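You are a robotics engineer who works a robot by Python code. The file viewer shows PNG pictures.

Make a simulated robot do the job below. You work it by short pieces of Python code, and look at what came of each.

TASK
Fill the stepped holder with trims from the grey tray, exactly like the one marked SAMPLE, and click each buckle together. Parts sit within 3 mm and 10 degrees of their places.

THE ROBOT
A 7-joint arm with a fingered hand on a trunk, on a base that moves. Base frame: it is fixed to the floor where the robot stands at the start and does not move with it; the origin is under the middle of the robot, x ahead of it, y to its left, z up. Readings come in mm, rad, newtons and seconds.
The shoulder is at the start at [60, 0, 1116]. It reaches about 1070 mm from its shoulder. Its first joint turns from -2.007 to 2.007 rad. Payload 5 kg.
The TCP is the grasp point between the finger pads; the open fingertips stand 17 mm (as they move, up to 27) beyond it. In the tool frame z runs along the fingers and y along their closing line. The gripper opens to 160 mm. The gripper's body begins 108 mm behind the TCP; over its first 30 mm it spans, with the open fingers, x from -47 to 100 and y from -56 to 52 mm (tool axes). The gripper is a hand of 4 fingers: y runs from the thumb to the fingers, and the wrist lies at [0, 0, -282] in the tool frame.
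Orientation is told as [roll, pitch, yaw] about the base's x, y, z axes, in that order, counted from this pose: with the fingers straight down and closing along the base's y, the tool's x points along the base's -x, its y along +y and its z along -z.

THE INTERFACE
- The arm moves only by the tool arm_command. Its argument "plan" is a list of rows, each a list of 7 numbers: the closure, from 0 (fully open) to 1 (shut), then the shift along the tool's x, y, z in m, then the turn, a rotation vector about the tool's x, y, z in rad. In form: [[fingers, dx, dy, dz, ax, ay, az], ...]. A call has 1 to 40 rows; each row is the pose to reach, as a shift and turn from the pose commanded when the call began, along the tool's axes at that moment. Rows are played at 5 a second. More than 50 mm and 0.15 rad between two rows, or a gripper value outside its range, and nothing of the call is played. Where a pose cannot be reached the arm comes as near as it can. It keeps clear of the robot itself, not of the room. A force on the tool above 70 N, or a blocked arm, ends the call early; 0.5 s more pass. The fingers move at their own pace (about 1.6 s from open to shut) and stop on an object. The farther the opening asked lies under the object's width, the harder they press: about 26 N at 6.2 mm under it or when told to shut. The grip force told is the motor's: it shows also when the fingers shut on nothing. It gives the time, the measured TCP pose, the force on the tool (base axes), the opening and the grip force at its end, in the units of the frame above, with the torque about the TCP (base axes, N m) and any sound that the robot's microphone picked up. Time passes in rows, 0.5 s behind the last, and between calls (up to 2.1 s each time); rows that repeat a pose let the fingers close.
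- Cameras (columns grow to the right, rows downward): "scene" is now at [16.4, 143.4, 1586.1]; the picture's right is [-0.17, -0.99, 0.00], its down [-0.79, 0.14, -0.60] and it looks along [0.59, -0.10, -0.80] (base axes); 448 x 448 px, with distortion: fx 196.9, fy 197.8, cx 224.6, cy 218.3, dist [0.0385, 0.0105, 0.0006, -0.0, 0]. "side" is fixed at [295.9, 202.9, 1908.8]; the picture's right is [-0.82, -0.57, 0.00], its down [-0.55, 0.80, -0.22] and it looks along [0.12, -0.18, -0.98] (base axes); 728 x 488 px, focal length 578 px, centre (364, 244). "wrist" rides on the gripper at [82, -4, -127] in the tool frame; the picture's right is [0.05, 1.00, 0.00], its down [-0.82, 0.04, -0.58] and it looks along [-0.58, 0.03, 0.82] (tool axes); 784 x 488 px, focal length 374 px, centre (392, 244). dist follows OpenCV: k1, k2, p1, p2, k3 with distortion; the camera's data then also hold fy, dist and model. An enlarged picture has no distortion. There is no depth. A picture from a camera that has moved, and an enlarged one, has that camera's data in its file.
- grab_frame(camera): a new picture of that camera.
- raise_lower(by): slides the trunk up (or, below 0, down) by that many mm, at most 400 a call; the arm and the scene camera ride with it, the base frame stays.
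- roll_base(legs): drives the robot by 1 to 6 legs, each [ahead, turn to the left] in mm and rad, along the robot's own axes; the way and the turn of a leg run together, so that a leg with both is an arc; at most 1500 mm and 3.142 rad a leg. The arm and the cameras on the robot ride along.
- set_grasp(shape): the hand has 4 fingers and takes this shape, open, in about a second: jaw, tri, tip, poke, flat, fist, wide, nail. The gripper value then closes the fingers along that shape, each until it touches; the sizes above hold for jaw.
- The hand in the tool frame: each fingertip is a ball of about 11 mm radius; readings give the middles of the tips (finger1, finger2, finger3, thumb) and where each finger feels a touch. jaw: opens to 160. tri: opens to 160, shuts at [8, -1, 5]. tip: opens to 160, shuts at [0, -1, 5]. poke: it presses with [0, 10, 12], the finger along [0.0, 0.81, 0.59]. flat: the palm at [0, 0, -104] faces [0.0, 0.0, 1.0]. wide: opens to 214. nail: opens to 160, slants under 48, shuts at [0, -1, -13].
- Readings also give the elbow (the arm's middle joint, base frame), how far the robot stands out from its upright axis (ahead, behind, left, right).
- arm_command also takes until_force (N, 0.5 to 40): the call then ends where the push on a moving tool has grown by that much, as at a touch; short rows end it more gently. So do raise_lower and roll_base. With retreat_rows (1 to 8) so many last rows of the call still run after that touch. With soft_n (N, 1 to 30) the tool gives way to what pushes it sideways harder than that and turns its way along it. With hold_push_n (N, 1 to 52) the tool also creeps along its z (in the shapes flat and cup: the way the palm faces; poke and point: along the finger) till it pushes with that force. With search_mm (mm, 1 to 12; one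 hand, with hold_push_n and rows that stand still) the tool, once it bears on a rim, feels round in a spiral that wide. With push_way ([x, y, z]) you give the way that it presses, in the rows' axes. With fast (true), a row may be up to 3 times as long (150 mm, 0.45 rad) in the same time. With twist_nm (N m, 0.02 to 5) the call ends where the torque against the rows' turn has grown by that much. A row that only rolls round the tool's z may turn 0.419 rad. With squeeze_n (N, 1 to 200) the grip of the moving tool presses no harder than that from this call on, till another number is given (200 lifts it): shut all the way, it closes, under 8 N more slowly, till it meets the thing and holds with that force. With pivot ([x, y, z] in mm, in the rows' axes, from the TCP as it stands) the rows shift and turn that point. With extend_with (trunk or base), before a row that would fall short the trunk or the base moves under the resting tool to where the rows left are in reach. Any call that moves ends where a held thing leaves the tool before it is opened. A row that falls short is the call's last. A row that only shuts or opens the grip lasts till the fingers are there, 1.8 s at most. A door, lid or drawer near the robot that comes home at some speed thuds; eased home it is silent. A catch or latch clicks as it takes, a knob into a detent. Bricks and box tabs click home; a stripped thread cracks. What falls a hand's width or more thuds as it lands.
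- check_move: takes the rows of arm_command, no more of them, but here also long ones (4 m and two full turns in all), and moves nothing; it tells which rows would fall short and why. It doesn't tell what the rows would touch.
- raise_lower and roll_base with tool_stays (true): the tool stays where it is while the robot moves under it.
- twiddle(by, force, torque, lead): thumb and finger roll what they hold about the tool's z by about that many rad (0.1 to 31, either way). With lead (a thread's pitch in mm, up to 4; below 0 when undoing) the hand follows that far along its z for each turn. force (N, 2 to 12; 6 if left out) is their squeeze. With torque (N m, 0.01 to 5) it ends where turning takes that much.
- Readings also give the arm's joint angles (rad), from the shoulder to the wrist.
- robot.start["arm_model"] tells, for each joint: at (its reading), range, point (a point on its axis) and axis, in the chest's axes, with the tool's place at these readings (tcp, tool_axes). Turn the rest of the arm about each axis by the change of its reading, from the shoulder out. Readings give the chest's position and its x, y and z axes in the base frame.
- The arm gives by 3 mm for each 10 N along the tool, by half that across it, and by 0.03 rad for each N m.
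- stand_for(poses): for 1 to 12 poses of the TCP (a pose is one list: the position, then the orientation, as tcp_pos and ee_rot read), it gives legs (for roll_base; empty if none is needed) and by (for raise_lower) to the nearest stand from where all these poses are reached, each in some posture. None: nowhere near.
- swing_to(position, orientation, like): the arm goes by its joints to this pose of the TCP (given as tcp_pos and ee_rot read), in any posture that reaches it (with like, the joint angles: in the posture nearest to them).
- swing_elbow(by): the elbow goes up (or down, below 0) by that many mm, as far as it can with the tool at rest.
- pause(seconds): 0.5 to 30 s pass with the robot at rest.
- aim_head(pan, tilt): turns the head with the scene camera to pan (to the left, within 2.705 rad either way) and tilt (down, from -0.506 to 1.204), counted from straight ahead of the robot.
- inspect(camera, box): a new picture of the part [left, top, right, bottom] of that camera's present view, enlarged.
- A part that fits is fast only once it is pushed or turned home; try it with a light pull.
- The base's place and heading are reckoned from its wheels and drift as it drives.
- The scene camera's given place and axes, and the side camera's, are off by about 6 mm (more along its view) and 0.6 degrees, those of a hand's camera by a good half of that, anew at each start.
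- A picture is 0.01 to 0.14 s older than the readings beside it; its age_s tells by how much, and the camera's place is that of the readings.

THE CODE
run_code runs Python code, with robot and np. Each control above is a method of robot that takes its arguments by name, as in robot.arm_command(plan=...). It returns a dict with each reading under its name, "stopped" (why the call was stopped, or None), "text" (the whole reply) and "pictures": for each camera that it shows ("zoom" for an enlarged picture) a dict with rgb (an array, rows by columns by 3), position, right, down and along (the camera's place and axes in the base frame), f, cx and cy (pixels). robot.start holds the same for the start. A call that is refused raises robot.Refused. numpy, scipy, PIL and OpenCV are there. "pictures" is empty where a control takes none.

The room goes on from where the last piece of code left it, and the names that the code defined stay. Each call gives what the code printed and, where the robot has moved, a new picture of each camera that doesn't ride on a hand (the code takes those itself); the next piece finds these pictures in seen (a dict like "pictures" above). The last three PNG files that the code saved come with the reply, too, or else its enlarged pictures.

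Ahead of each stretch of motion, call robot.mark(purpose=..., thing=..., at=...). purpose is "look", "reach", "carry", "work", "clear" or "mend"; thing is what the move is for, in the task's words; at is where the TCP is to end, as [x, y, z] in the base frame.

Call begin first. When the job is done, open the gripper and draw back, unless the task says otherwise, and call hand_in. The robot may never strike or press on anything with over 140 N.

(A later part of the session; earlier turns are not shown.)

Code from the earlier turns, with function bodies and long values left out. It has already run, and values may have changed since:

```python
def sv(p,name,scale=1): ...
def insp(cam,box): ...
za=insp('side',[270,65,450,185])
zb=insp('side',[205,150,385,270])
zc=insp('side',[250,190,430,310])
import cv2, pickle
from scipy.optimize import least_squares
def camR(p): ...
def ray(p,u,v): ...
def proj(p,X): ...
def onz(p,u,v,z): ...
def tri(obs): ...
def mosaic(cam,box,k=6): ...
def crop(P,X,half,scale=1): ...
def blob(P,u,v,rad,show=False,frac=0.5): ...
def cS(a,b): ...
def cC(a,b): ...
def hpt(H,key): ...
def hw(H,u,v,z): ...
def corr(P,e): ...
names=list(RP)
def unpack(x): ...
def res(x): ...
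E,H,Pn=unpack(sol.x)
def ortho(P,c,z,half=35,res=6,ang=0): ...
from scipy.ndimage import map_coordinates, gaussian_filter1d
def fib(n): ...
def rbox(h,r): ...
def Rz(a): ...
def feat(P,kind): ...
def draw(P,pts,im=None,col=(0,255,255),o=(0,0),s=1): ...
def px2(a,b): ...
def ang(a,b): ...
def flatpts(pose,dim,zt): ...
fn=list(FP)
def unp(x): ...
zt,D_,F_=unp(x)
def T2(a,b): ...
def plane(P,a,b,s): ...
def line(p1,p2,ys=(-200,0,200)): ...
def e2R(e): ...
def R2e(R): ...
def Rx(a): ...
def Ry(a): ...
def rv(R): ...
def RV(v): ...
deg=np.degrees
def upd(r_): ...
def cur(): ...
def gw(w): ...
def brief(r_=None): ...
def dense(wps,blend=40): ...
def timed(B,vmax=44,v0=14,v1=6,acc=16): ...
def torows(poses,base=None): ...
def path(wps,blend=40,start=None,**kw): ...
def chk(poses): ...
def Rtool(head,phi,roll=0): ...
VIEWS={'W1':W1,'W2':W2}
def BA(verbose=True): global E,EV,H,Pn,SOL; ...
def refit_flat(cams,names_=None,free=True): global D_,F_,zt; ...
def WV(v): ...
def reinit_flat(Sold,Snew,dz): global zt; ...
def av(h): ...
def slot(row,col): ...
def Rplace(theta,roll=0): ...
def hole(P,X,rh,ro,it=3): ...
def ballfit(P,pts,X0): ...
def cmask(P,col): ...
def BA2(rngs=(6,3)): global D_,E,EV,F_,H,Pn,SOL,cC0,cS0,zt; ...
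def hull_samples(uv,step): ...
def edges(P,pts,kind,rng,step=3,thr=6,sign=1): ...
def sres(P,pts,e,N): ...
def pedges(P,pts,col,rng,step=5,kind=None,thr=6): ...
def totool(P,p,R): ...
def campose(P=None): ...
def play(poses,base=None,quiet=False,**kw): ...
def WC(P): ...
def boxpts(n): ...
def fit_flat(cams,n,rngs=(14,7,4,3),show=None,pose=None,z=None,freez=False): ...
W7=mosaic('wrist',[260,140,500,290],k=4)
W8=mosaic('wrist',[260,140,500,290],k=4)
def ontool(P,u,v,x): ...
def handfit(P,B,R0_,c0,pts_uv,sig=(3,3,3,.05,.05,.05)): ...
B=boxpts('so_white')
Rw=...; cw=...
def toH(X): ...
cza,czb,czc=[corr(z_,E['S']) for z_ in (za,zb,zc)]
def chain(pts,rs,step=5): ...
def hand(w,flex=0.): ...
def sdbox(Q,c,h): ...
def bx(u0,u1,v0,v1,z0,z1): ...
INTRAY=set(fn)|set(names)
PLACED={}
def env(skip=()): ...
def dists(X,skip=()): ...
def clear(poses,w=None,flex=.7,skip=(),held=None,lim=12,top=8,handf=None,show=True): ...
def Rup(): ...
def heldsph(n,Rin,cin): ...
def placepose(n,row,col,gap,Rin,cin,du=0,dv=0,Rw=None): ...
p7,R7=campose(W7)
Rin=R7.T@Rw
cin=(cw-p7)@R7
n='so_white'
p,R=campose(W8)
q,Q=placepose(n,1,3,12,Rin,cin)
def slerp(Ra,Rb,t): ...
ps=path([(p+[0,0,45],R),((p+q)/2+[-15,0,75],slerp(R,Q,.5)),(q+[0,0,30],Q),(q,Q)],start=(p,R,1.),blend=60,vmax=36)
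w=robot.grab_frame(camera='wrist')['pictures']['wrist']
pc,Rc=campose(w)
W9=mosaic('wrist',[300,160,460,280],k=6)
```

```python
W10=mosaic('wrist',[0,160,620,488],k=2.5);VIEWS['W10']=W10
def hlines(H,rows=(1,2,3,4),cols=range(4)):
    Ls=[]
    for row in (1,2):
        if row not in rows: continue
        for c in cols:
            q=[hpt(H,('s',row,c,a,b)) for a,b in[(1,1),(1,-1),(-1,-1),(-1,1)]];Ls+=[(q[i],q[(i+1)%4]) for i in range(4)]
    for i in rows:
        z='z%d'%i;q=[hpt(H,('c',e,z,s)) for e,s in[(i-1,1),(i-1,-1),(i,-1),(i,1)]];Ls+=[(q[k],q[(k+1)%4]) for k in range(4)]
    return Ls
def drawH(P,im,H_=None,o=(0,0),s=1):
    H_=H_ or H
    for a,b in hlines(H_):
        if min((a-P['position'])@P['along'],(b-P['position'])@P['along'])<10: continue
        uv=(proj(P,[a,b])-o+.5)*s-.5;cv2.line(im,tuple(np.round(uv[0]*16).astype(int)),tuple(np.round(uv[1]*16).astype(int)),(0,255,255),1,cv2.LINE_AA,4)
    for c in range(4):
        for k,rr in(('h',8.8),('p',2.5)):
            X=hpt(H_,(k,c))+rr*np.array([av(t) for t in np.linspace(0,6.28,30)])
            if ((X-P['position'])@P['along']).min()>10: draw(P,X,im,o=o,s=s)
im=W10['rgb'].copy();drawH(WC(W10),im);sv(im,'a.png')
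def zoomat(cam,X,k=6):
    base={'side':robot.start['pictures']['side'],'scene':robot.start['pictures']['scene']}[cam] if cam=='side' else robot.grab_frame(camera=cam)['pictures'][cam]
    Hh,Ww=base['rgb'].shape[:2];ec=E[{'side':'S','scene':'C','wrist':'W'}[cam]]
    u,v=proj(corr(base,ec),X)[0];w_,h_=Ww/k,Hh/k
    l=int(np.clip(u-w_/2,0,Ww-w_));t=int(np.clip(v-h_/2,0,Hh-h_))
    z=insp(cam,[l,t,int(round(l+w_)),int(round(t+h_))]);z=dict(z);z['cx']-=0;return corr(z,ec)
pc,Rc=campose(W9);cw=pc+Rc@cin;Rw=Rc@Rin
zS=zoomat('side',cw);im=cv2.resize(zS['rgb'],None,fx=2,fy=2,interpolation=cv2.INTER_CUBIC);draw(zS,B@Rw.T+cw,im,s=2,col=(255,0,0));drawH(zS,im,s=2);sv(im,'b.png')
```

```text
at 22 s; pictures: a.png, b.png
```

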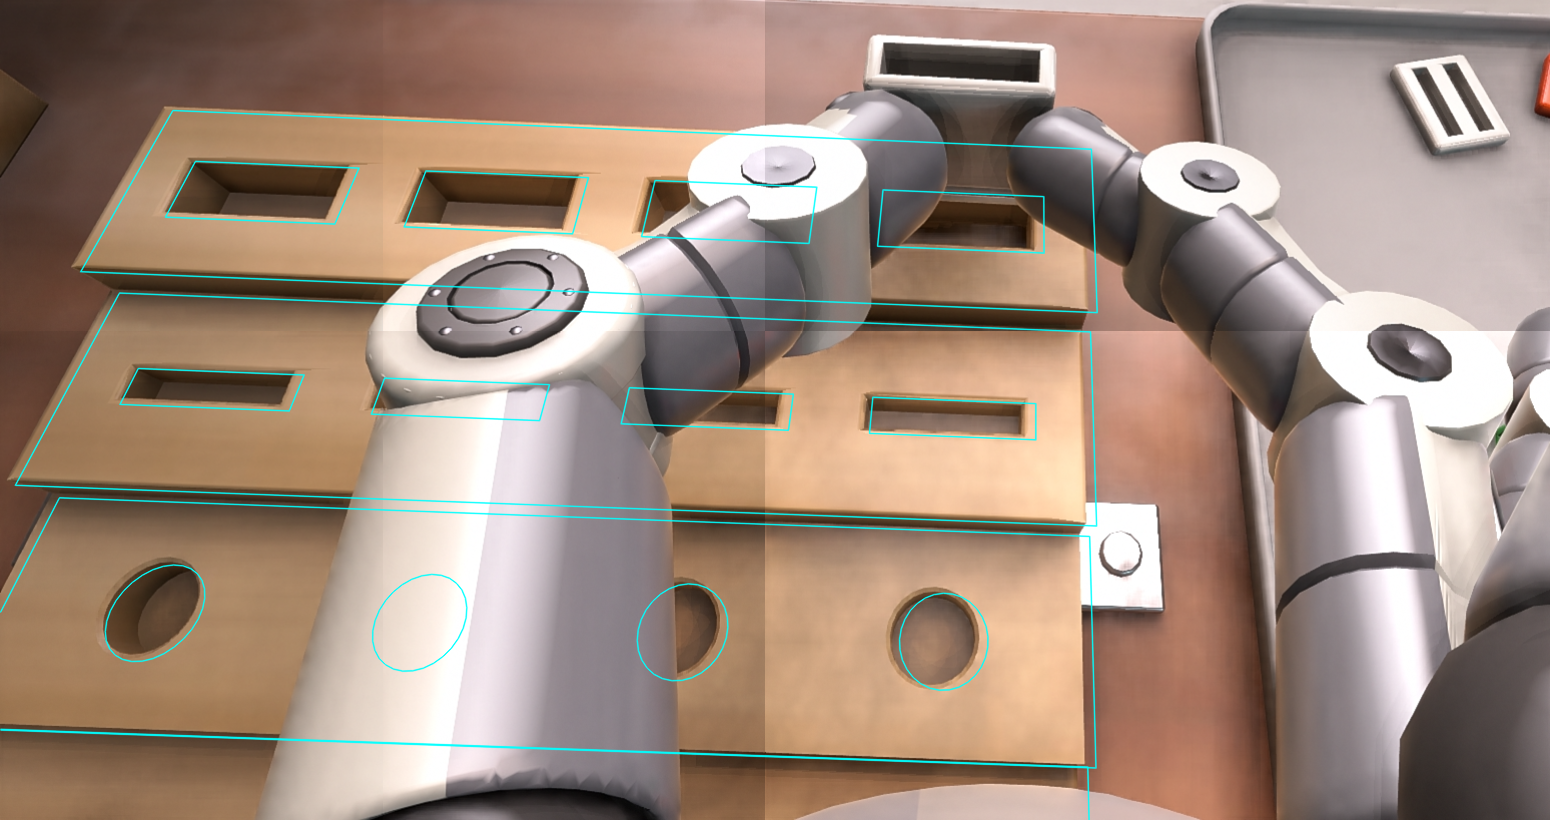

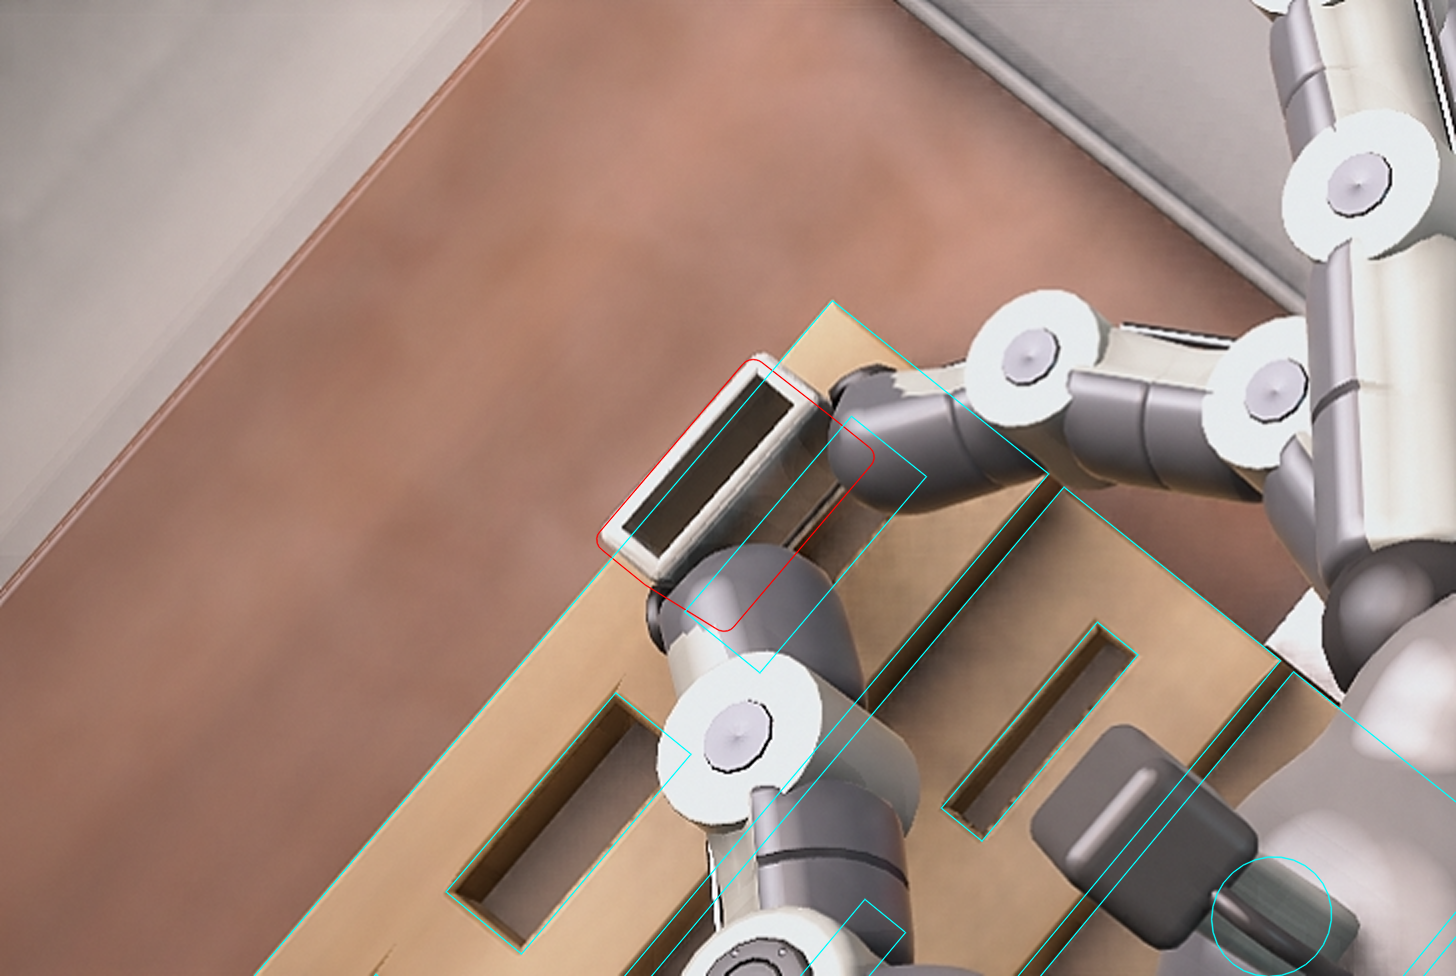

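```python
def woodmask(P):
    if '_mwood' not in P:
        hsv=cv2.cvtColor(P['rgb'],cv2.COLOR_RGB2HSV);P['_mwood']=(hsv[...,0]>=12)&(hsv[...,0]<=24)&(hsv[...,1]>45)&(hsv[...,1]<185)&(hsv[...,2]>60)
    return P['_mwood']
def hsamples():
    X=[];T=[];I=[]
    def add(a,b,inw):
        n_=int(np.linalg.norm(b-a)/2.5)
        for t in np.linspace(0,1,n_)[1:-1]:X.append(a+(b-a)*t);T.append((b-a)/np.linalg.norm(b-a));I.append(inw)
    u=av(H['yaw']);v=av(H['yaw']+np.pi/2)
    add(hpt(H,('c',0,'z1',1)),hpt(H,('c',0,'z1',-1)),-u)
    for i in range(1,5):
        z='z%d'%i;add(hpt(H,('c',i,z,1)),hpt(H,('c',i,z,-1)),u)
        for s in(1,-1): add(hpt(H,('c',i-1,z,s))-u*6,hpt(H,('c',i,z,s)),-s*v)
    return np.array(X),np.array(T),np.array(I)
def hedges(P,rng):
    X,T,I=hsamples();ok=((X-P['position'])@P['along'])>30;X,T,I=X[ok],T[ok],I[ok]
    p=proj(P,X);d=proj(P,X+T)-p;n=np.stack([d[:,1],-d[:,0]],1);n/=np.linalg.norm(n,axis=1)[:,None];n*=-np.sign(((proj(P,X+I)-p)*n).sum(1))[:,None]
    Hh,Ww=P['rgb'].shape[:2];m=rng+10;ok=(p[:,0]>m)&(p[:,1]>m)&(p[:,0]<Ww-m)&(p[:,1]<Hh-m);X,p,n=X[ok],p[ok],n[ok]
    t=np.arange(-rng,rng+.01,.5);q=p[:,None]+n[:,None]*t[None,:,None]
    v=map_coordinates(P['rgb'][...,1],[q[...,1],q[...,0]],order=1,output=np.float32);g=-2*gaussian_filter1d(v,2,axis=1,order=1)
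    k=g.argmax(1);ii=np.arange(len(p));kk=np.clip(k,1,len(t)-2);a,b,c=g[ii,kk-1],g[ii,kk],g[ii,kk+1]
    e=p+n*(t[kk]+np.clip(0.5*(a-c)/(a-2*b+c-1e-9),-1,1)*.5)[:,None]
    wm=woodmask(P);at=lambda q:wm[np.round(q[:,1]).astype(int),np.round(q[:,0]).astype(int)]
    sat=feat(P,'sat');so=sat[np.round((e+4*n)[:,1]).astype(int),np.round((e+4*n)[:,0]).astype(int)]
    ok=(b>3)&(k==kk)&at(e-4*n)&at(e-8*n)&(so>30)
    return X[ok],e[ok],n[ok]
def lock(P,rngs=(16,8,4,3),show=None,sig=(2,2,2,.003,.003,.003)):
    """hand-camera picture put right so that the holder model matches it; returns camera and its error"""
    woodmask(P);feat(P,'sat');C=WC(P);x=np.zeros(6)
    for rng in rngs:
        X,e,n=hedges(corr(C,x),rng)
        s=least_squares(lambda x:np.r_[((proj(corr(C,x),X)-e)*n).sum(1),x/np.array(sig)*1.5],x,loss='cauchy',f_scale=1,x_scale='jac');x=s.x
    Q=corr(C,x);print('lock n',len(X),'med',np.median(np.abs(s.fun)).round(2),x[:3].round(2),deg(x[3:]).round(2))
    if show:
        im=P['rgb'].copy();drawH(Q,im)
        for q in e:cv2.circle(im,tuple(np.round(q).astype(int)),2,(255,0,0),-1)
        sv(im,show)
    return Q,x
L10,x10=lock(W10,show='a.png')
```

```text
lock n 250 med 0.36 [3.23 2.5  0.3 ] [ 0.37 -0.28  0.06]
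at 22 s; pictures: a.png
```

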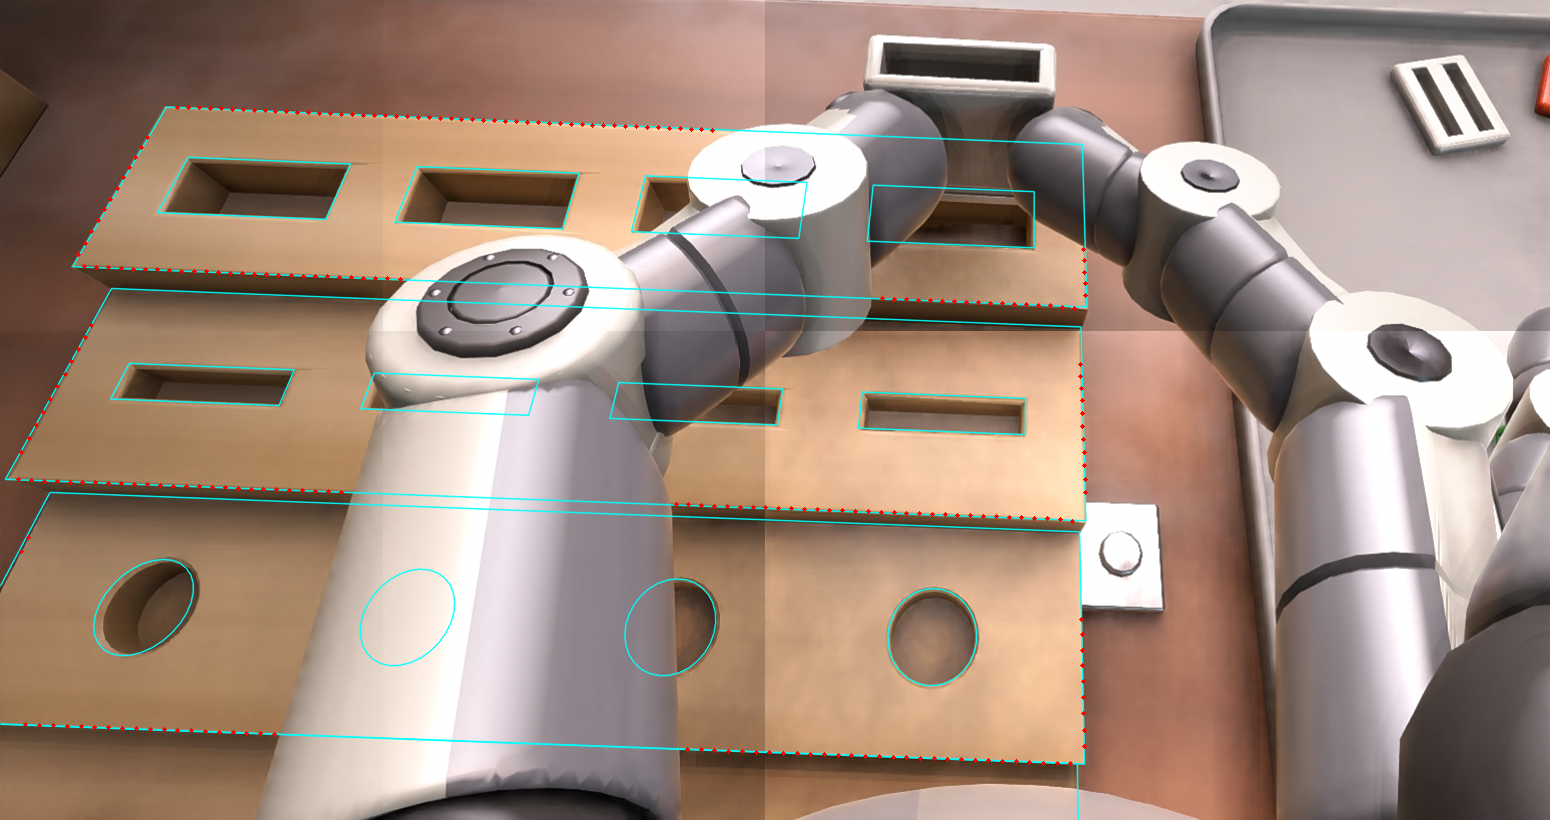

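```python
def oedges(P,pts,col,rng,step=5):
    """outline of a part against wood or table"""
    if col=='white':
        e,N=edges(P,pts,'sat',rng,step=step,thr=3,sign=-1)
        if not len(e): return e,N
        q=np.round(e+4*N[:,:2]).astype(int);ok=feat(P,'sat')[q[:,1],q[:,0]]>45
        return e[ok],N[ok]
    e,N=edges(P,pts,'rgb',rng,step=step,thr=5)
    if not len(e): return e,N
    m=cmask(P,col)
    if col=='orange':
        hsv=cv2.cvtColor(P['rgb'],cv2.COLOR_RGB2HSV);m=(hsv[...,0]<=12)&(hsv[...,1]>150)
    Hh,Ww=m.shape
    def at(a,q): q=np.round(q).astype(int);return a[np.clip(q[:,1],0,Hh-1),np.clip(q[:,0],0,Ww-1)]
    ok=at(m,e-4*N[:,:2])&~at(m,e+4*N[:,:2])&(at(feat(P,'sat'),e+5*N[:,:2])>45)
    return e[ok],N[ok]
def fit6(cams,B,col,Rw,cw,rngs=(14,8,4,3),sig=(2,2,2,.04,.04,.04),edgef=None,wts=None,extra=None):
    x=np.zeros(6);pts=lambda x:B@(Rw@RV(x[3:])).T+cw+Rw@x[:3];edgef=edgef or oedges
    wts=wts or [1]*len(cams)
    for rng in rngs:
        ED=[(P,*edgef(P,pts(x),col,max(2.5,rng*min(1,P['f']/np.linalg.norm(cw-P['position'])/12)))) for P in cams]
        def rf(x):
            r_=[sres(P,pts(x),e,N)*w_ for (P,e,N),w_ in zip(ED,wts) if len(e)]+[x/np.array(sig)*2]
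            if extra: r_.append(extra(Rw@RV(x[3:]),cw+Rw@x[:3]))
            return np.concatenate(r_)
        s=least_squares(rf,x,loss='cauchy',f_scale=1,x_scale='jac');x=s.x
    print('fit6 n',[len(a[1]) for a in ED],'med',np.median(np.abs(s.fun)).round(2),'shift',x[:3].round(2),deg(x[3:]).round(2))
    R2,c2=Rw@RV(x[3:]),cw+Rw@x[:3];ims=[]
    for P,e,N in ED:
        uv=proj(P,pts(x));c=uv.mean(0);hf=int(np.ptp(uv,axis=0).max()*.62)+8;s_=700/(2*hf)
        im,o=crop(P,c2,hf,s_);im=cv2.resize(im,(700,700)).copy();draw(P,pts(x),im,o=o,s=s_)
        for q in e:cv2.circle(im,tuple(np.round((q-o+.5)*s_-.5).astype(int)),2,(255,255,0),-1)
        ims.append(im)
    sv(np.hstack(ims),'fit.png');return R2,c2
def report(n,row,col,Rw,cw,lo=None):
    lo=D_[n[:2]][0] if lo is None else lo
    f=toH(cw-Rw[:,0]*lo)[0]-[H['u%d'%row],(1.5-col)*H['p'],H['z%d'%row]]
    e=deg(rv(Rw@Rup().T))@Rz(H['yaw'])
    print('foot off slot (u,v,z)',f.round(2),'tilt about u,v,z',e.round(2));return f,e
def relock(P,x): feat(P,'sat');return corr(WC(P),x)
L9=relock(W9,x10)
def carryover(Pa,Pb,Rw,cw):
    """a pose known in camera Pa, put into camera Pb's frame"""
    M=camR(Pb).T@camR(Pa);return M@Rw,Pb['position']+M@(cw-Pa['position'])
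R1,c1=carryover(WC(W9),L9,Rw,cw);report(n,1,3,R1,c1)
Ra,ca=fit6([L9],B,'white',R1,c1);report(n,1,3,Ra,ca)
Rb,cb=fit6([L9,zS],B,'white',Ra,ca,rngs=(16,10,4,3));report(n,1,3,Rb,cb)
```

```text
foot off slot (u,v,z) [ 0.75 -2.16 11.81] tilt about u,v,z [ 0.23 -0.5   0.13]
fit6 n [184] med 0.12 shift [1.16 0.7  0.28] [-0.97 -1.6   0.11]
foot off slot (u,v,z) [ 1.03 -1.51 12.98] tilt about u,v,z [ 0.13 -2.1  -0.84]
fit6 n [184, 15] med 0.12 shift [ 0.   -0.01  0.  ] [-0.04 -0.    0.06]
foot off slot (u,v,z) [ 1.03 -1.54 12.98] tilt about u,v,z [ 0.08 -2.1  -0.89]
at 22 s; pictures: fit.png
```

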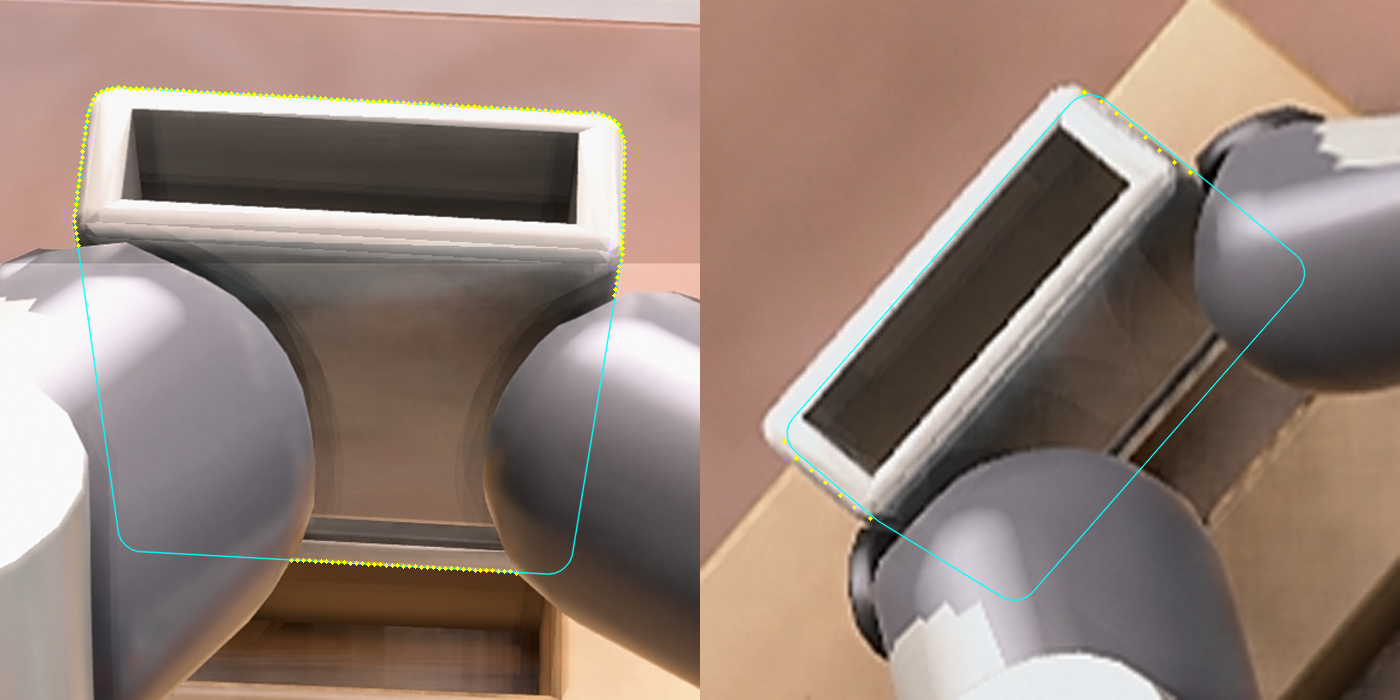

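```python
print(W9['position'],W10['position'],robot.grab_frame(camera='wrist')['pictures']['wrist']['position'])
print(W9['along'],W10['along'])
W11=mosaic('wrist',[300,160,460,280],k=6)
print(np.abs(W11['rgb'].astype(int)-W9['rgb']).mean())
a=cv2.cvtColor(W9['rgb'],cv2.COLOR_RGB2GRAY).astype(np.float32);b=cv2.cvtColor(W11['rgb'],cv2.COLOR_RGB2GRAY).astype(np.float32)
print(cv2.phaseCorrelate(a[480:700,420:700],b[480:700,420:700]),cv2.phaseCorrelate(a[40:230,250:760],b[40:230,250:760]))
# mouth corners in both cameras
inS=[(805,415),(1062,126),(1130,183),(872,474)];inW=[(417,132),(906,157),(903,258),(404,231)]
uv=proj(zS,B@Rb.T+cb);hf=int(np.ptp(uv,axis=0).max()*.62)+8;s_=700/(2*hf);_,o=crop(zS,cb,hf,1)
Xs=[]
for a,b in zip(inS,inW):
    X,e=tri([(zS,(a[0]-700+.5)/s_-.5+o[0],(a[1]+.5)/s_-.5+o[1]),(L9,(b[0]+.5)/1.3-.5,(b[1]+.5)/1.3-.5)]);Xs.append(X);print(toH(X)-[H['u1'],-1.5*H['p'],H['z1']],e)
print(np.linalg.norm(Xs[0]-Xs[1]),np.linalg.norm(Xs[1]-Xs[2]),L9['position'],zS['position'])
```

```text
[ 502.   209.  1085.8] [ 502.   209.  1085.8] [ 502.   209.  1085.8]
[ 0.499 -0.051 -0.865] [ 0.499 -0.051 -0.865]
5.289214409722222
((0.006436689400771911, 0.510221440064413), 1.0013497762326842) ((-0.009775158367517633, 0.02129069687367746), 0.974718896051248)
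[[ 5.498 12.564 51.425]] [np.float64(0.09603622777085868), np.float64(0.09603622777079364)]
[[  4.63  -15.264  52.151]] [np.float64(0.3426664750635139), np.float64(0.342666475063443)]
[[ -1.68  -15.158  50.928]] [np.float64(0.37388755700661025), np.float64(0.3738875570066152)]
[[-0.843 12.85  50.305]] [np.float64(0.10646182729316131), np.float64(0.10646182729315376)]
27.850976409171036 6.428650246229221 [ 499.947  204.287 1088.424] [ 294.701  202.129 1904.872]
at 22 s; pictures: 183_zoom.png, 184_zoom.png, 185_zoom.png
```

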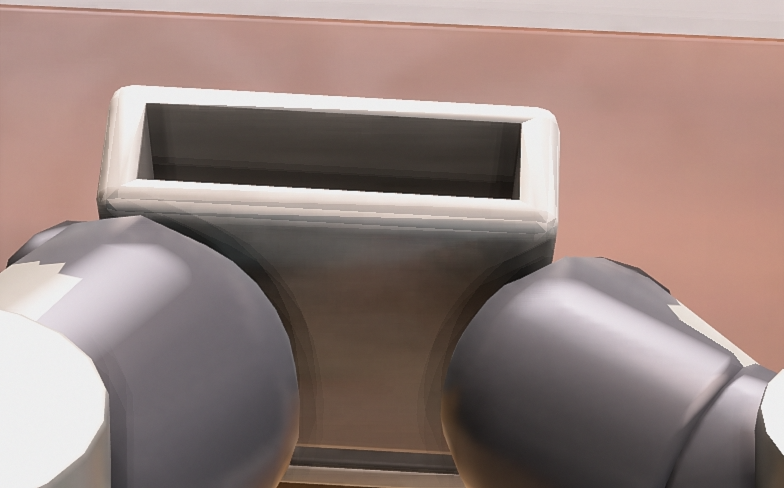

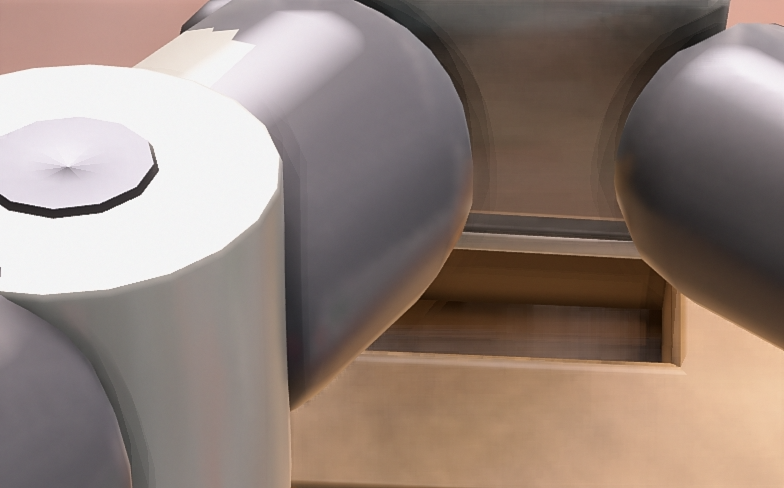

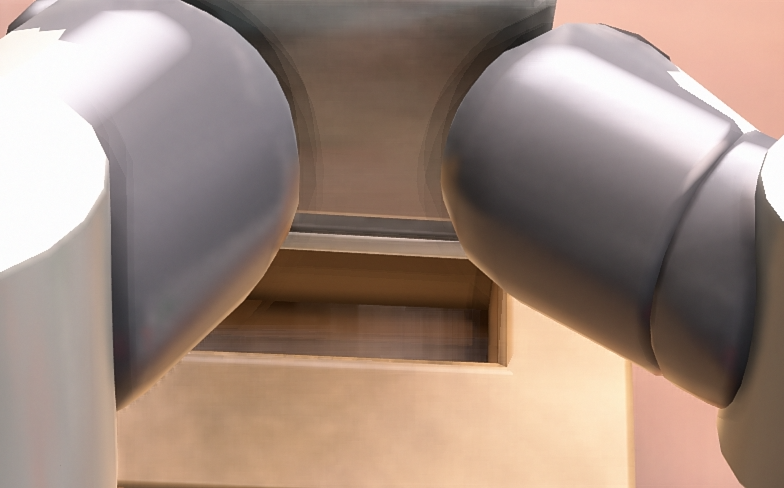

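```python
def quad(P,init,rng=4,sign=1):
    """refine a dark four-sided opening; init: four corner pixels"""
    g=feat(P,'lum');Ls=[];init=np.array(init,float);c=init.mean(0)
    for i in range(4):
        a,b=init[i],init[(i+1)%4];t=np.linspace(.15,.85,25);p_=a+(b-a)*t[:,None];d=(b-a)/np.linalg.norm(b-a);n_=np.array([d[1],-d[0]]);n_*=np.sign(n_@(a-c))
        s=np.arange(-rng,rng+.01,.25);q=p_[:,None]+n_*s[None,:,None];v=map_coordinates(g,[q[...,1],q[...,0]],order=1);G=gaussian_filter1d(v,3,axis=1,order=1)*sign
        off=s[G.argmax(1)];k=np.polyfit(t,off,1);ok=np.abs(off-np.polyval(k,t))<1;k=np.polyfit(t[ok],off[ok],1)
        A=a+n_*np.polyval(k,0);B_=b+n_*np.polyval(k,1);Ls.append(np.cross([*A,1],[*B_,1]))
    o_=[np.cross(Ls[i-1],Ls[i]) for i in range(4)];return np.array([v[:2]/v[2] for v in o_])
qS=quad(zS,[((a[0]-700+.5)/s_-.5+o[0],(a[1]+.5)/s_-.5+o[1]) for a in inS],2);qW=quad(L9,[((b[0]+.5)/1.3-.5,(b[1]+.5)/1.3-.5) for b in inW],3)
for z in (50,52,54):
    for nm,P,qq in(('side',zS,qS),('wrist',L9,qW)):
        X=toH(np.array([onz(P,*a,H['z1']+z) for a in qq]))-[H['u1'],-1.5*H['p'],H['z1']]
        print(z,nm,X.mean(0).round(2),[round(np.linalg.norm(X[i]-X[(i+1)%4]),2) for i in range(4)],deg(np.arctan2(X[0,0]-X[1,0],X[0,1]-X[1,1])).round(2))
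im=cv2.resize(zS['rgb'][140:360,270:490],None,fx=4,fy=4,interpolation=cv2.INTER_CUBIC);drawH(zS,im,o=np.array([270,140]),s=4);sv(im,'a.png')
zC=zoomat('scene',cb);im=cv2.resize(zC['rgb'],None,fx=2,fy=2,interpolation=cv2.INTER_CUBIC);draw(zC,B@Rb.T+cb,im,s=2,col=(255,0,0));sv(im,'b.png')
```

```text
50 side [ 2.39 -0.91 50.  ] [np.float64(27.85), np.float64(6.99), np.float64(27.91), np.float64(7.07)] 1.13
50 wrist [ 2.89 -1.45 50.  ] [np.float64(28.45), np.float64(7.3), np.float64(28.38), np.float64(7.46)] 1.29
52 side [ 1.73 -0.95 52.  ] [np.float64(27.79), np.float64(6.97), np.float64(27.85), np.float64(7.05)] 1.13
52 wrist [ 1.25 -1.51 52.  ] [np.float64(28.01), np.float64(7.18), np.float64(27.94), np.float64(7.34)] 1.29
54 side [ 1.07 -0.99 54.  ] [np.float64(27.73), np.float64(6.96), np.float64(27.79), np.float64(7.04)] 1.13
54 wrist [-0.4  -1.56 54.  ] [np.float64(27.58), np.float64(7.07), np.float64(27.51), np.float64(7.23)] 1.29
at 22 s; pictures: a.png, b.png
```

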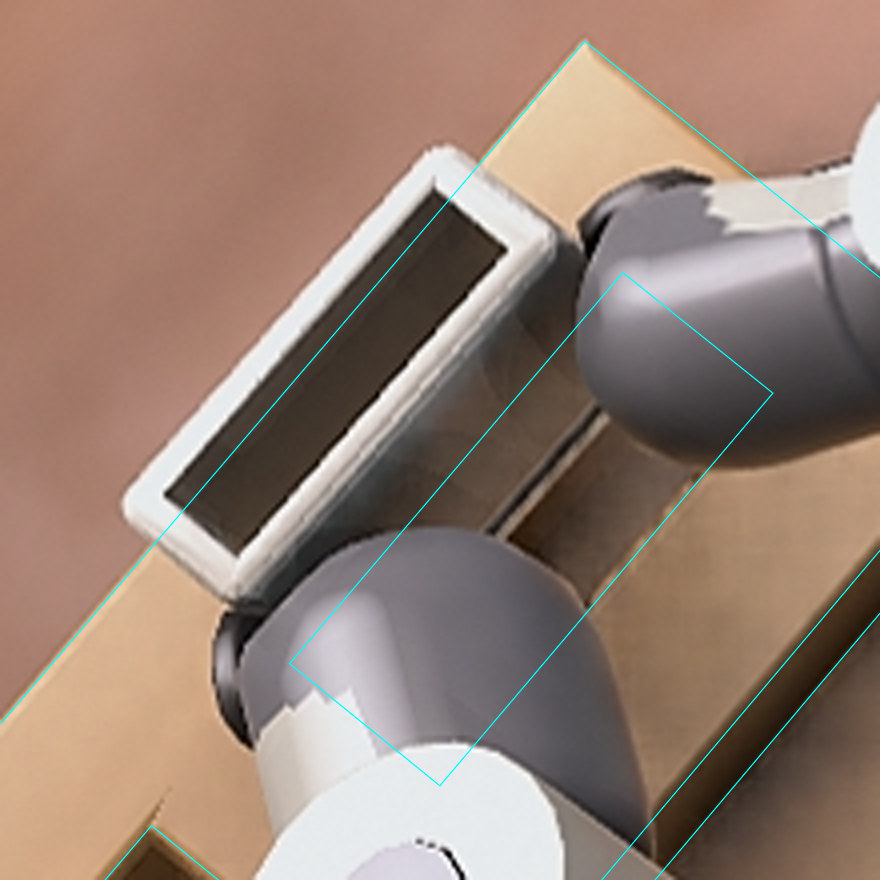

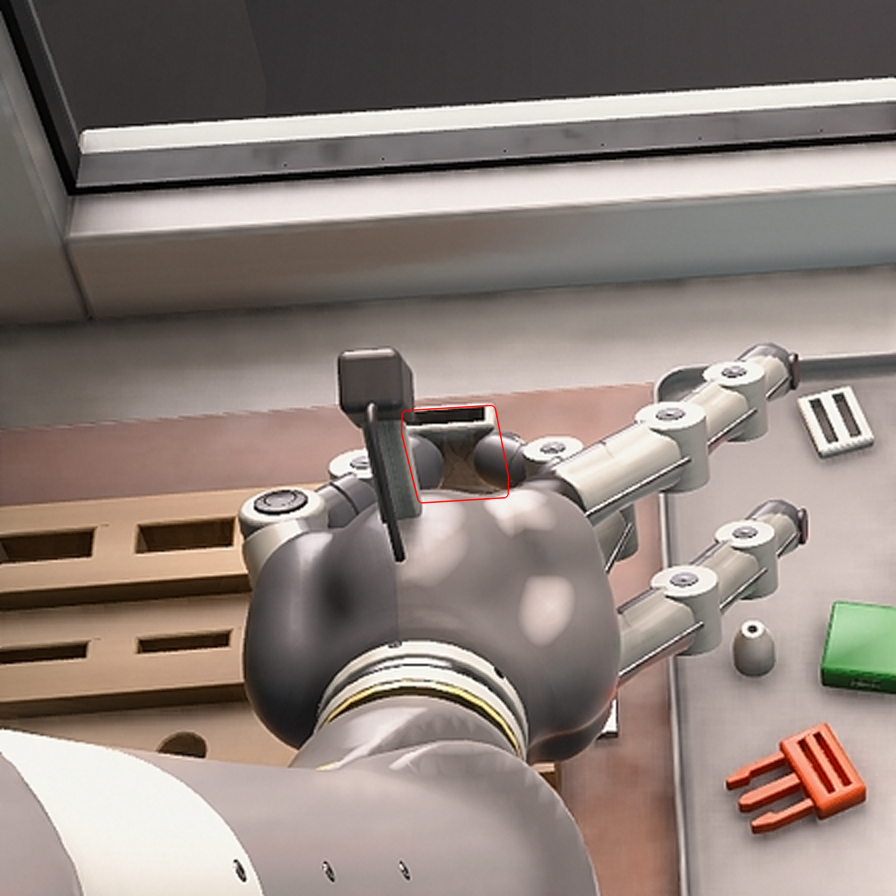

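```python
D_['so']=np.array([20.9,16.92,5.97,1.9]);D_['pl']=np.array([9.9,16.9,4.95,1.6]);D_['sl']=np.array([11.95,15.95,2.5,1.5]);B=boxpts('so_white')
Ra,ca=fit6([L9],B,'white',R1,c1);report(n,1,3,Ra,ca)
Rb,cb=fit6([L9,zS],B,'white',Ra,ca,rngs=(24,12,6,3),wts=[1,3]);report(n,1,3,Rb,cb)
```

```text
fit6 n [183] med 0.12 shift [-0.67  0.73 -1.  ] [-0.96 -1.75  0.1 ]
foot off slot (u,v,z) [ 2.4  -1.46 10.96] tilt about u,v,z [ 0.14 -2.25 -0.84]
fit6 n [179, 49] med 0.22 shift [-1.45  0.32 -0.98] [ 0.24  0.63 -0.34]
foot off slot (u,v,z) [ 3.21 -1.02  9.54] tilt about u,v,z [ 0.47 -1.62 -0.59]
at 22 s; pictures: fit.png
```

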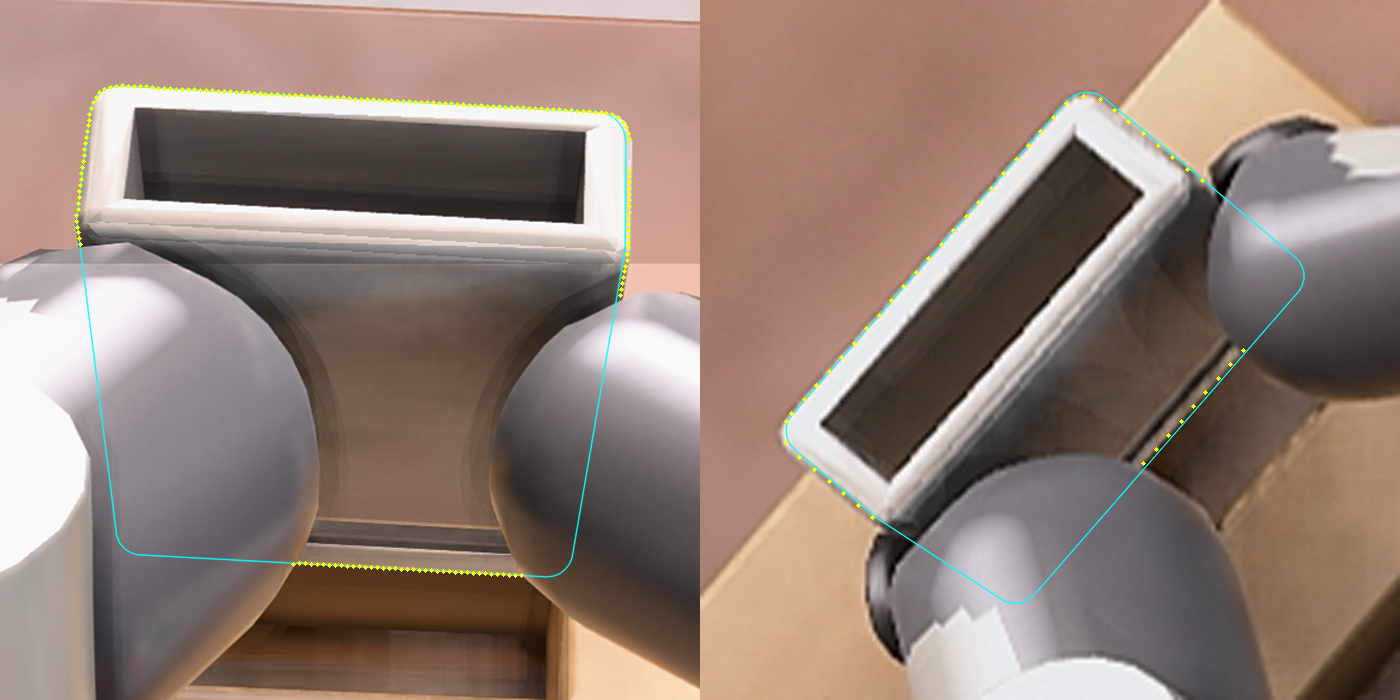

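```python
def toolin(Praw,L):
    p,R=campose(Praw);R2,p2=carryover(WC(Praw),L,R,p);return p2,R2
def mixpose(A,B_,t=.5): return slerp(A[0],B_[0],t),A[1]*(1-t)+B_[1]*t
Rw,cw=mixpose((Ra,ca),(Rb,cb),.6)
pL,RL=toolin(W9,L9);Rin=RL.T@Rw;cin=(cw-pL)@RL;print('in hand',cin,deg(rv(Rin)))
q,Q=placepose(n,1,3,3,Rin,cin)
ps=[(pL+(q-pL)*[a,a,b],slerp(RL,Q,a),1.) for a,b in[(.7,.2),(1,.5),(1,.8),(1,1)]]
r=play(ps,(pL,RL))
def look_held(n,row,col,Rin,cin,side=True,box=[300,160,460,280]):
    Wl=mosaic('wrist',[0,160,620,488] if col>=2 else [160,160,620,488],k=2.5);Ll,xl=lock(Wl,show='lock.png')
    Wh=mosaic('wrist',box,k=6);Lh=relock(Wh,xl);pL,RL=toolin(Wh,Lh)
    Rw,cw=RL@Rin,pL+RL@cin;B=boxpts(n);print('as carried:',end=' ');report(n,row,col,Rw,cw)
    Ra,ca=fit6([Lh],B,n[3:],Rw,cw);report(n,row,col,Ra,ca)
    if side:
        zS=zoomat('side',ca);Rb,cb=fit6([Lh,zS],B,n[3:],Ra,ca,rngs=(24,12,6,3),wts=[1,3]);report(n,row,col,Rb,cb)
    else: Rb,cb=Ra,ca
    return dict(pL=pL,RL=RL,A=(Ra,ca),B=(Rb,cb),Lh=Lh,Ll=Ll,xl=xl,Wh=Wh)
M=look_held(n,1,3,Rin,cin)
```

```text
in hand [-6.866 -4.038 30.216] [174.266  -0.315 -40.436]
time_s: 23.0 | tcp_pos: [582.4, 202.8, 953.4] | ee_rot: [-0.014, 1.107, 3.08] | wrist_force: [0.1, -0.1, 0.4] | ft_torque: [-0.02, -0.01, 0.01] | width: 9.3 | grip_force: 3.4 | fingertips: [[30.7, 110.9, -4.0], [-0.7, 14.9, 6.2], [-29.4, 111.5, -4.2], [0.0, -18.2, 4.1]] | touch: [-, [3.0, 13.0, 18.2], -, [4.5, -21.2, 19.6]] | joint angles: [-1.491, 0.668, -0.878, 2.428, 0.831, -0.691, 2.037] | joints allow a turn about the tool's z of: [1.222, -2.967]
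   rows 4 miss [1.96 3.14 2.65] [-0.07  0.45 -0.3 ] stopped None
lock n 268 med 0.38 [1.78 1.99 0.43] [ 0.59 -0.17  0.05]
as carried: foot off slot (u,v,z) [-0.86  0.76  3.82] tilt about u,v,z [ 0.1  -0.06 -0.3 ]
fit6 n [170] med 0.17 shift [ 0.88 -0.17  0.13] [-0.08 -1.97  0.14]
foot off slot (u,v,z) [-0.28  0.54  4.71] tilt about u,v,z [-0.04 -2.03 -0.38]
fit6 n [179, 45] med 0.28 shift [-0.18  0.   -0.36] [-0.01 -0.8   0.02]
foot off slot (u,v,z) [0.38 0.53 4.56] tilt about u,v,z [-0.07 -2.83 -0.39]
at 23 s; pictures: scene, side, lock.png, fit.png
```

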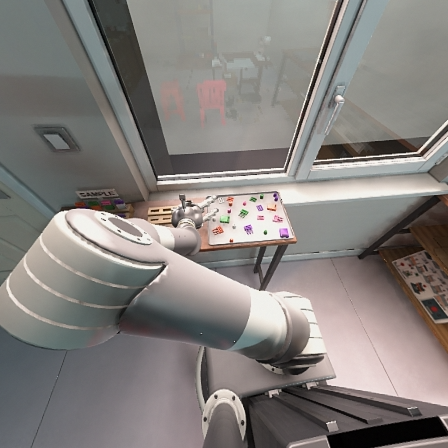

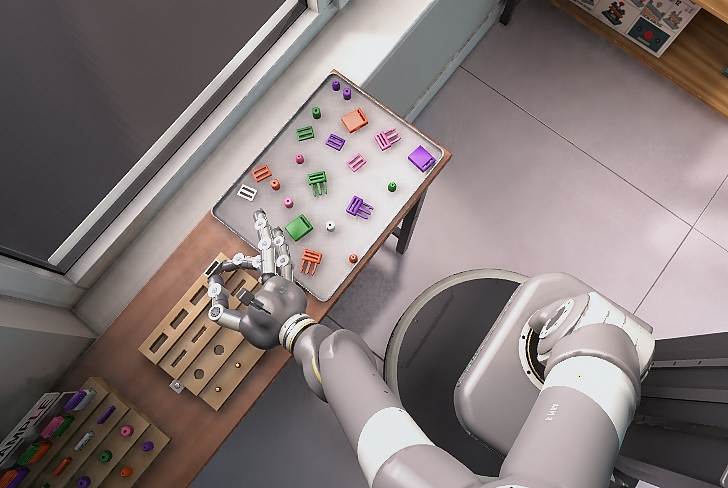

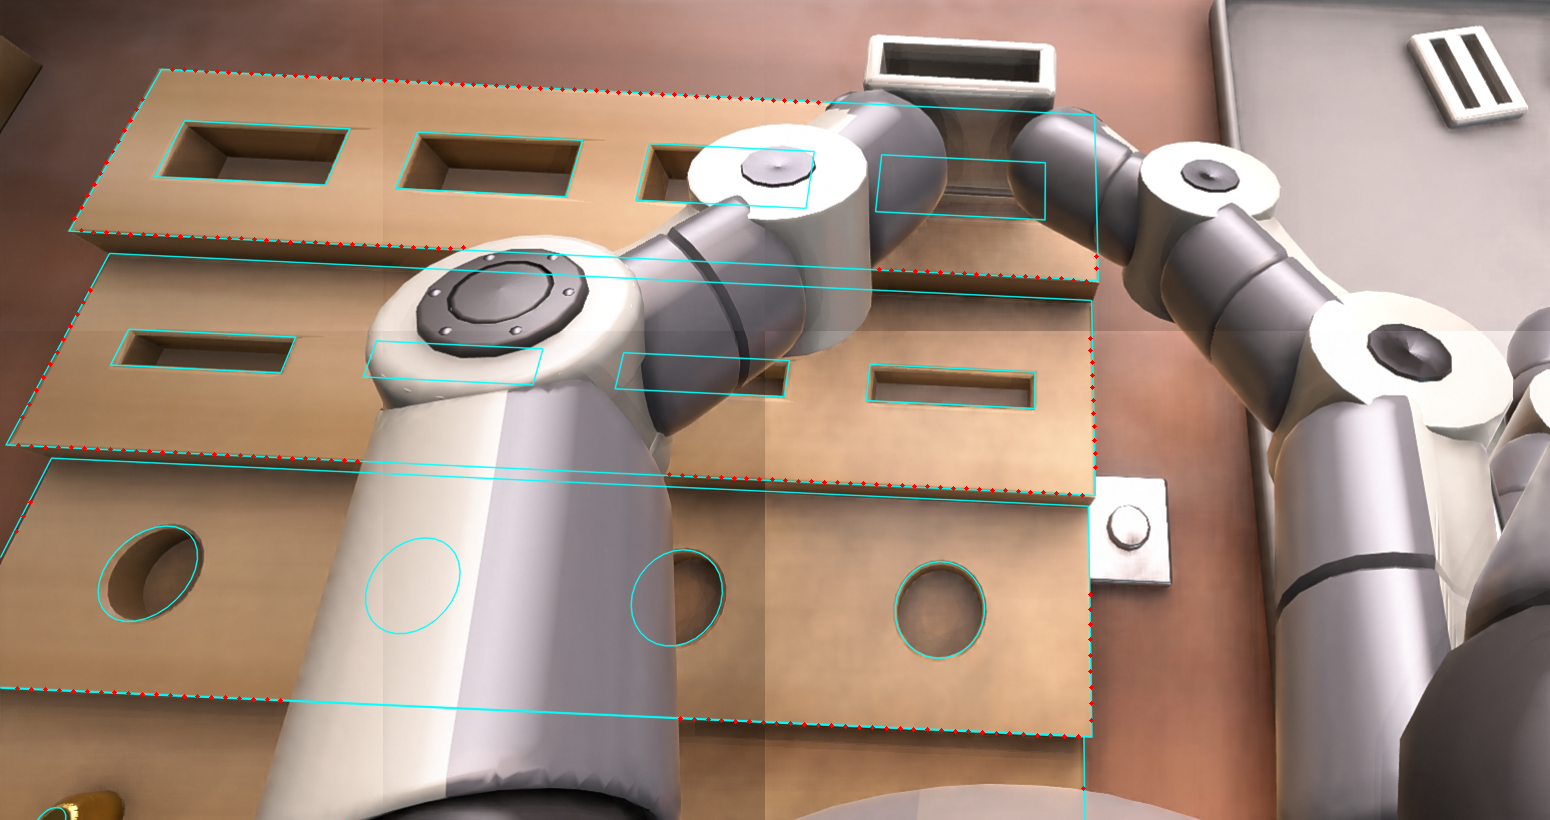

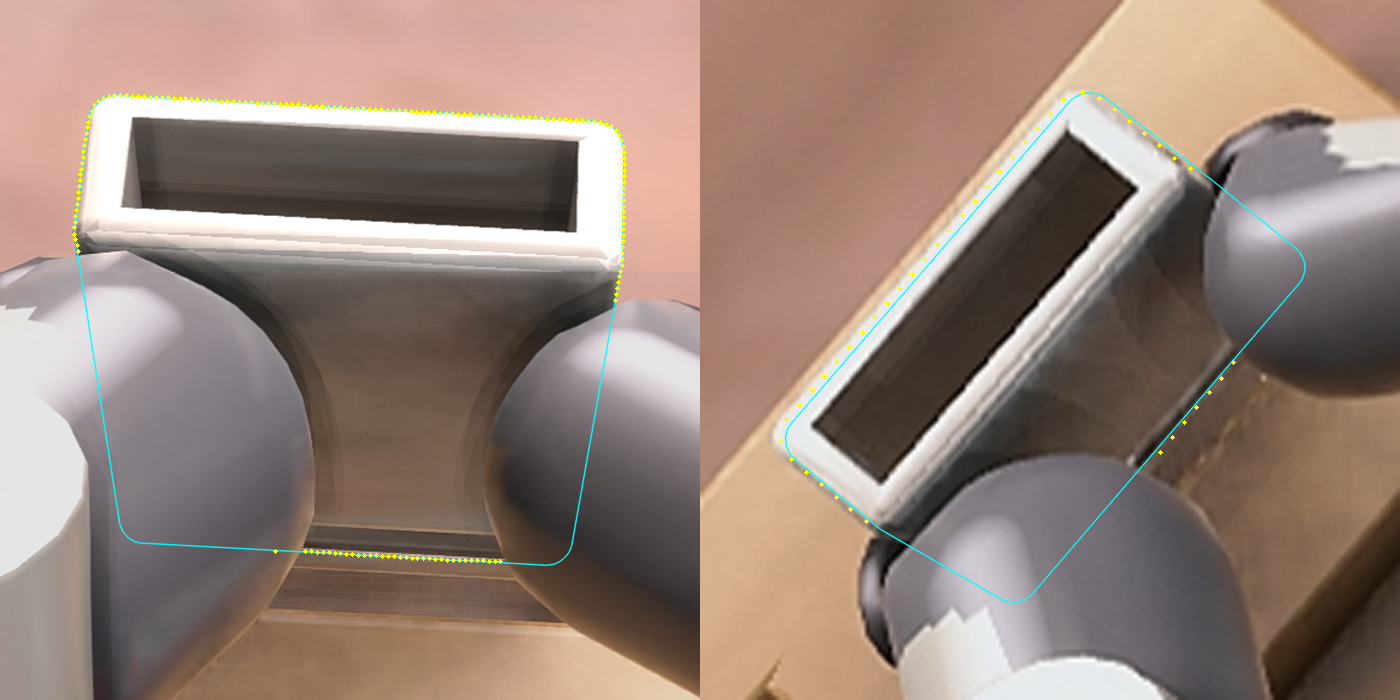

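```python
pL,RL=M['pL'],M['RL']
q,Q=placepose(n,1,3,0,Rin,cin)
ps=[(q+[0,0,z],Q,1.) for z in (2.5,1,-.5,-2,-4,-7,-9.5,-11.3)]
clear(ps,w=10,flex=1)
r=play(ps,(pL,RL),until_force=2.5)
def look2(n,row,col,Rin,cin,box=[300,160,460,280]):
    Wl=mosaic('wrist',[0,130,620,488] if col>=2 else [160,130,620,488],k=2.5);Ll,xl=lock(Wl)
    Wh=mosaic('wrist',box,k=4);Lh=relock(Wh,xl);pL,RL=toolin(Wh,Lh)
    Rw,cw=RL@Rin,pL+RL@cin;report(n,row,col,Rw,cw);B=boxpts(n)
    a=Wh['rgb'].copy();draw(Lh,B@Rw.T+cw,a);zS=zoomat('side',cw);b=cv2.resize(zS['rgb'][124:364,244:484],(480,480),interpolation=cv2.INTER_CUBIC);draw(zS,B@Rw.T+cw,b,o=np.array([244,124]),s=2)
    sv(np.hstack([cv2.resize(a,(int(a.shape[1]*480/a.shape[0]),480)),b]),'a.png',1.3);return dict(pL=pL,RL=RL,Lh=Lh,xl=xl,Wh=Wh)
M=look2(n,1,3,Rin,cin)
```

```text
clear: > 12
time_s: 24.9 | tcp_pos: [581.2, 202.8, 938.2] | ee_rot: [-0.013, 1.105, 3.088] | wrist_force: [-0.6, -1.1, 0.1] | ft_torque: [0.0, 0.0, -0.02] | width: 9.3 | grip_force: 2.6 | fingertips: [[30.7, 110.9, -4.0], [-0.7, 14.9, 6.2], [-29.4, 111.5, -4.2], [0.0, -18.2, 4.1]] | touch: [-, [3.8, 13.4, 17.8], -, [5.2, -21.9, 17.8]] | joint angles: [-1.45, 0.7, -0.834, 2.426, 0.812, -0.733, 2.093] | joints allow a turn about the tool's z of: [1.222, -2.967]
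   rows 8 miss [0.76 3.14 1.75] [-0.09  0.57  0.11] stopped None
lock n 258 med 0.43 [ 1.14  2.87 -1.2 ] [ 0.63 -0.02  0.08]
foot off slot (u,v,z) [ -0.37  -0.11 -10.06] tilt about u,v,z [-0.08 -0.24  0.13]
at 25 s; pictures: scene, side, a.png
```

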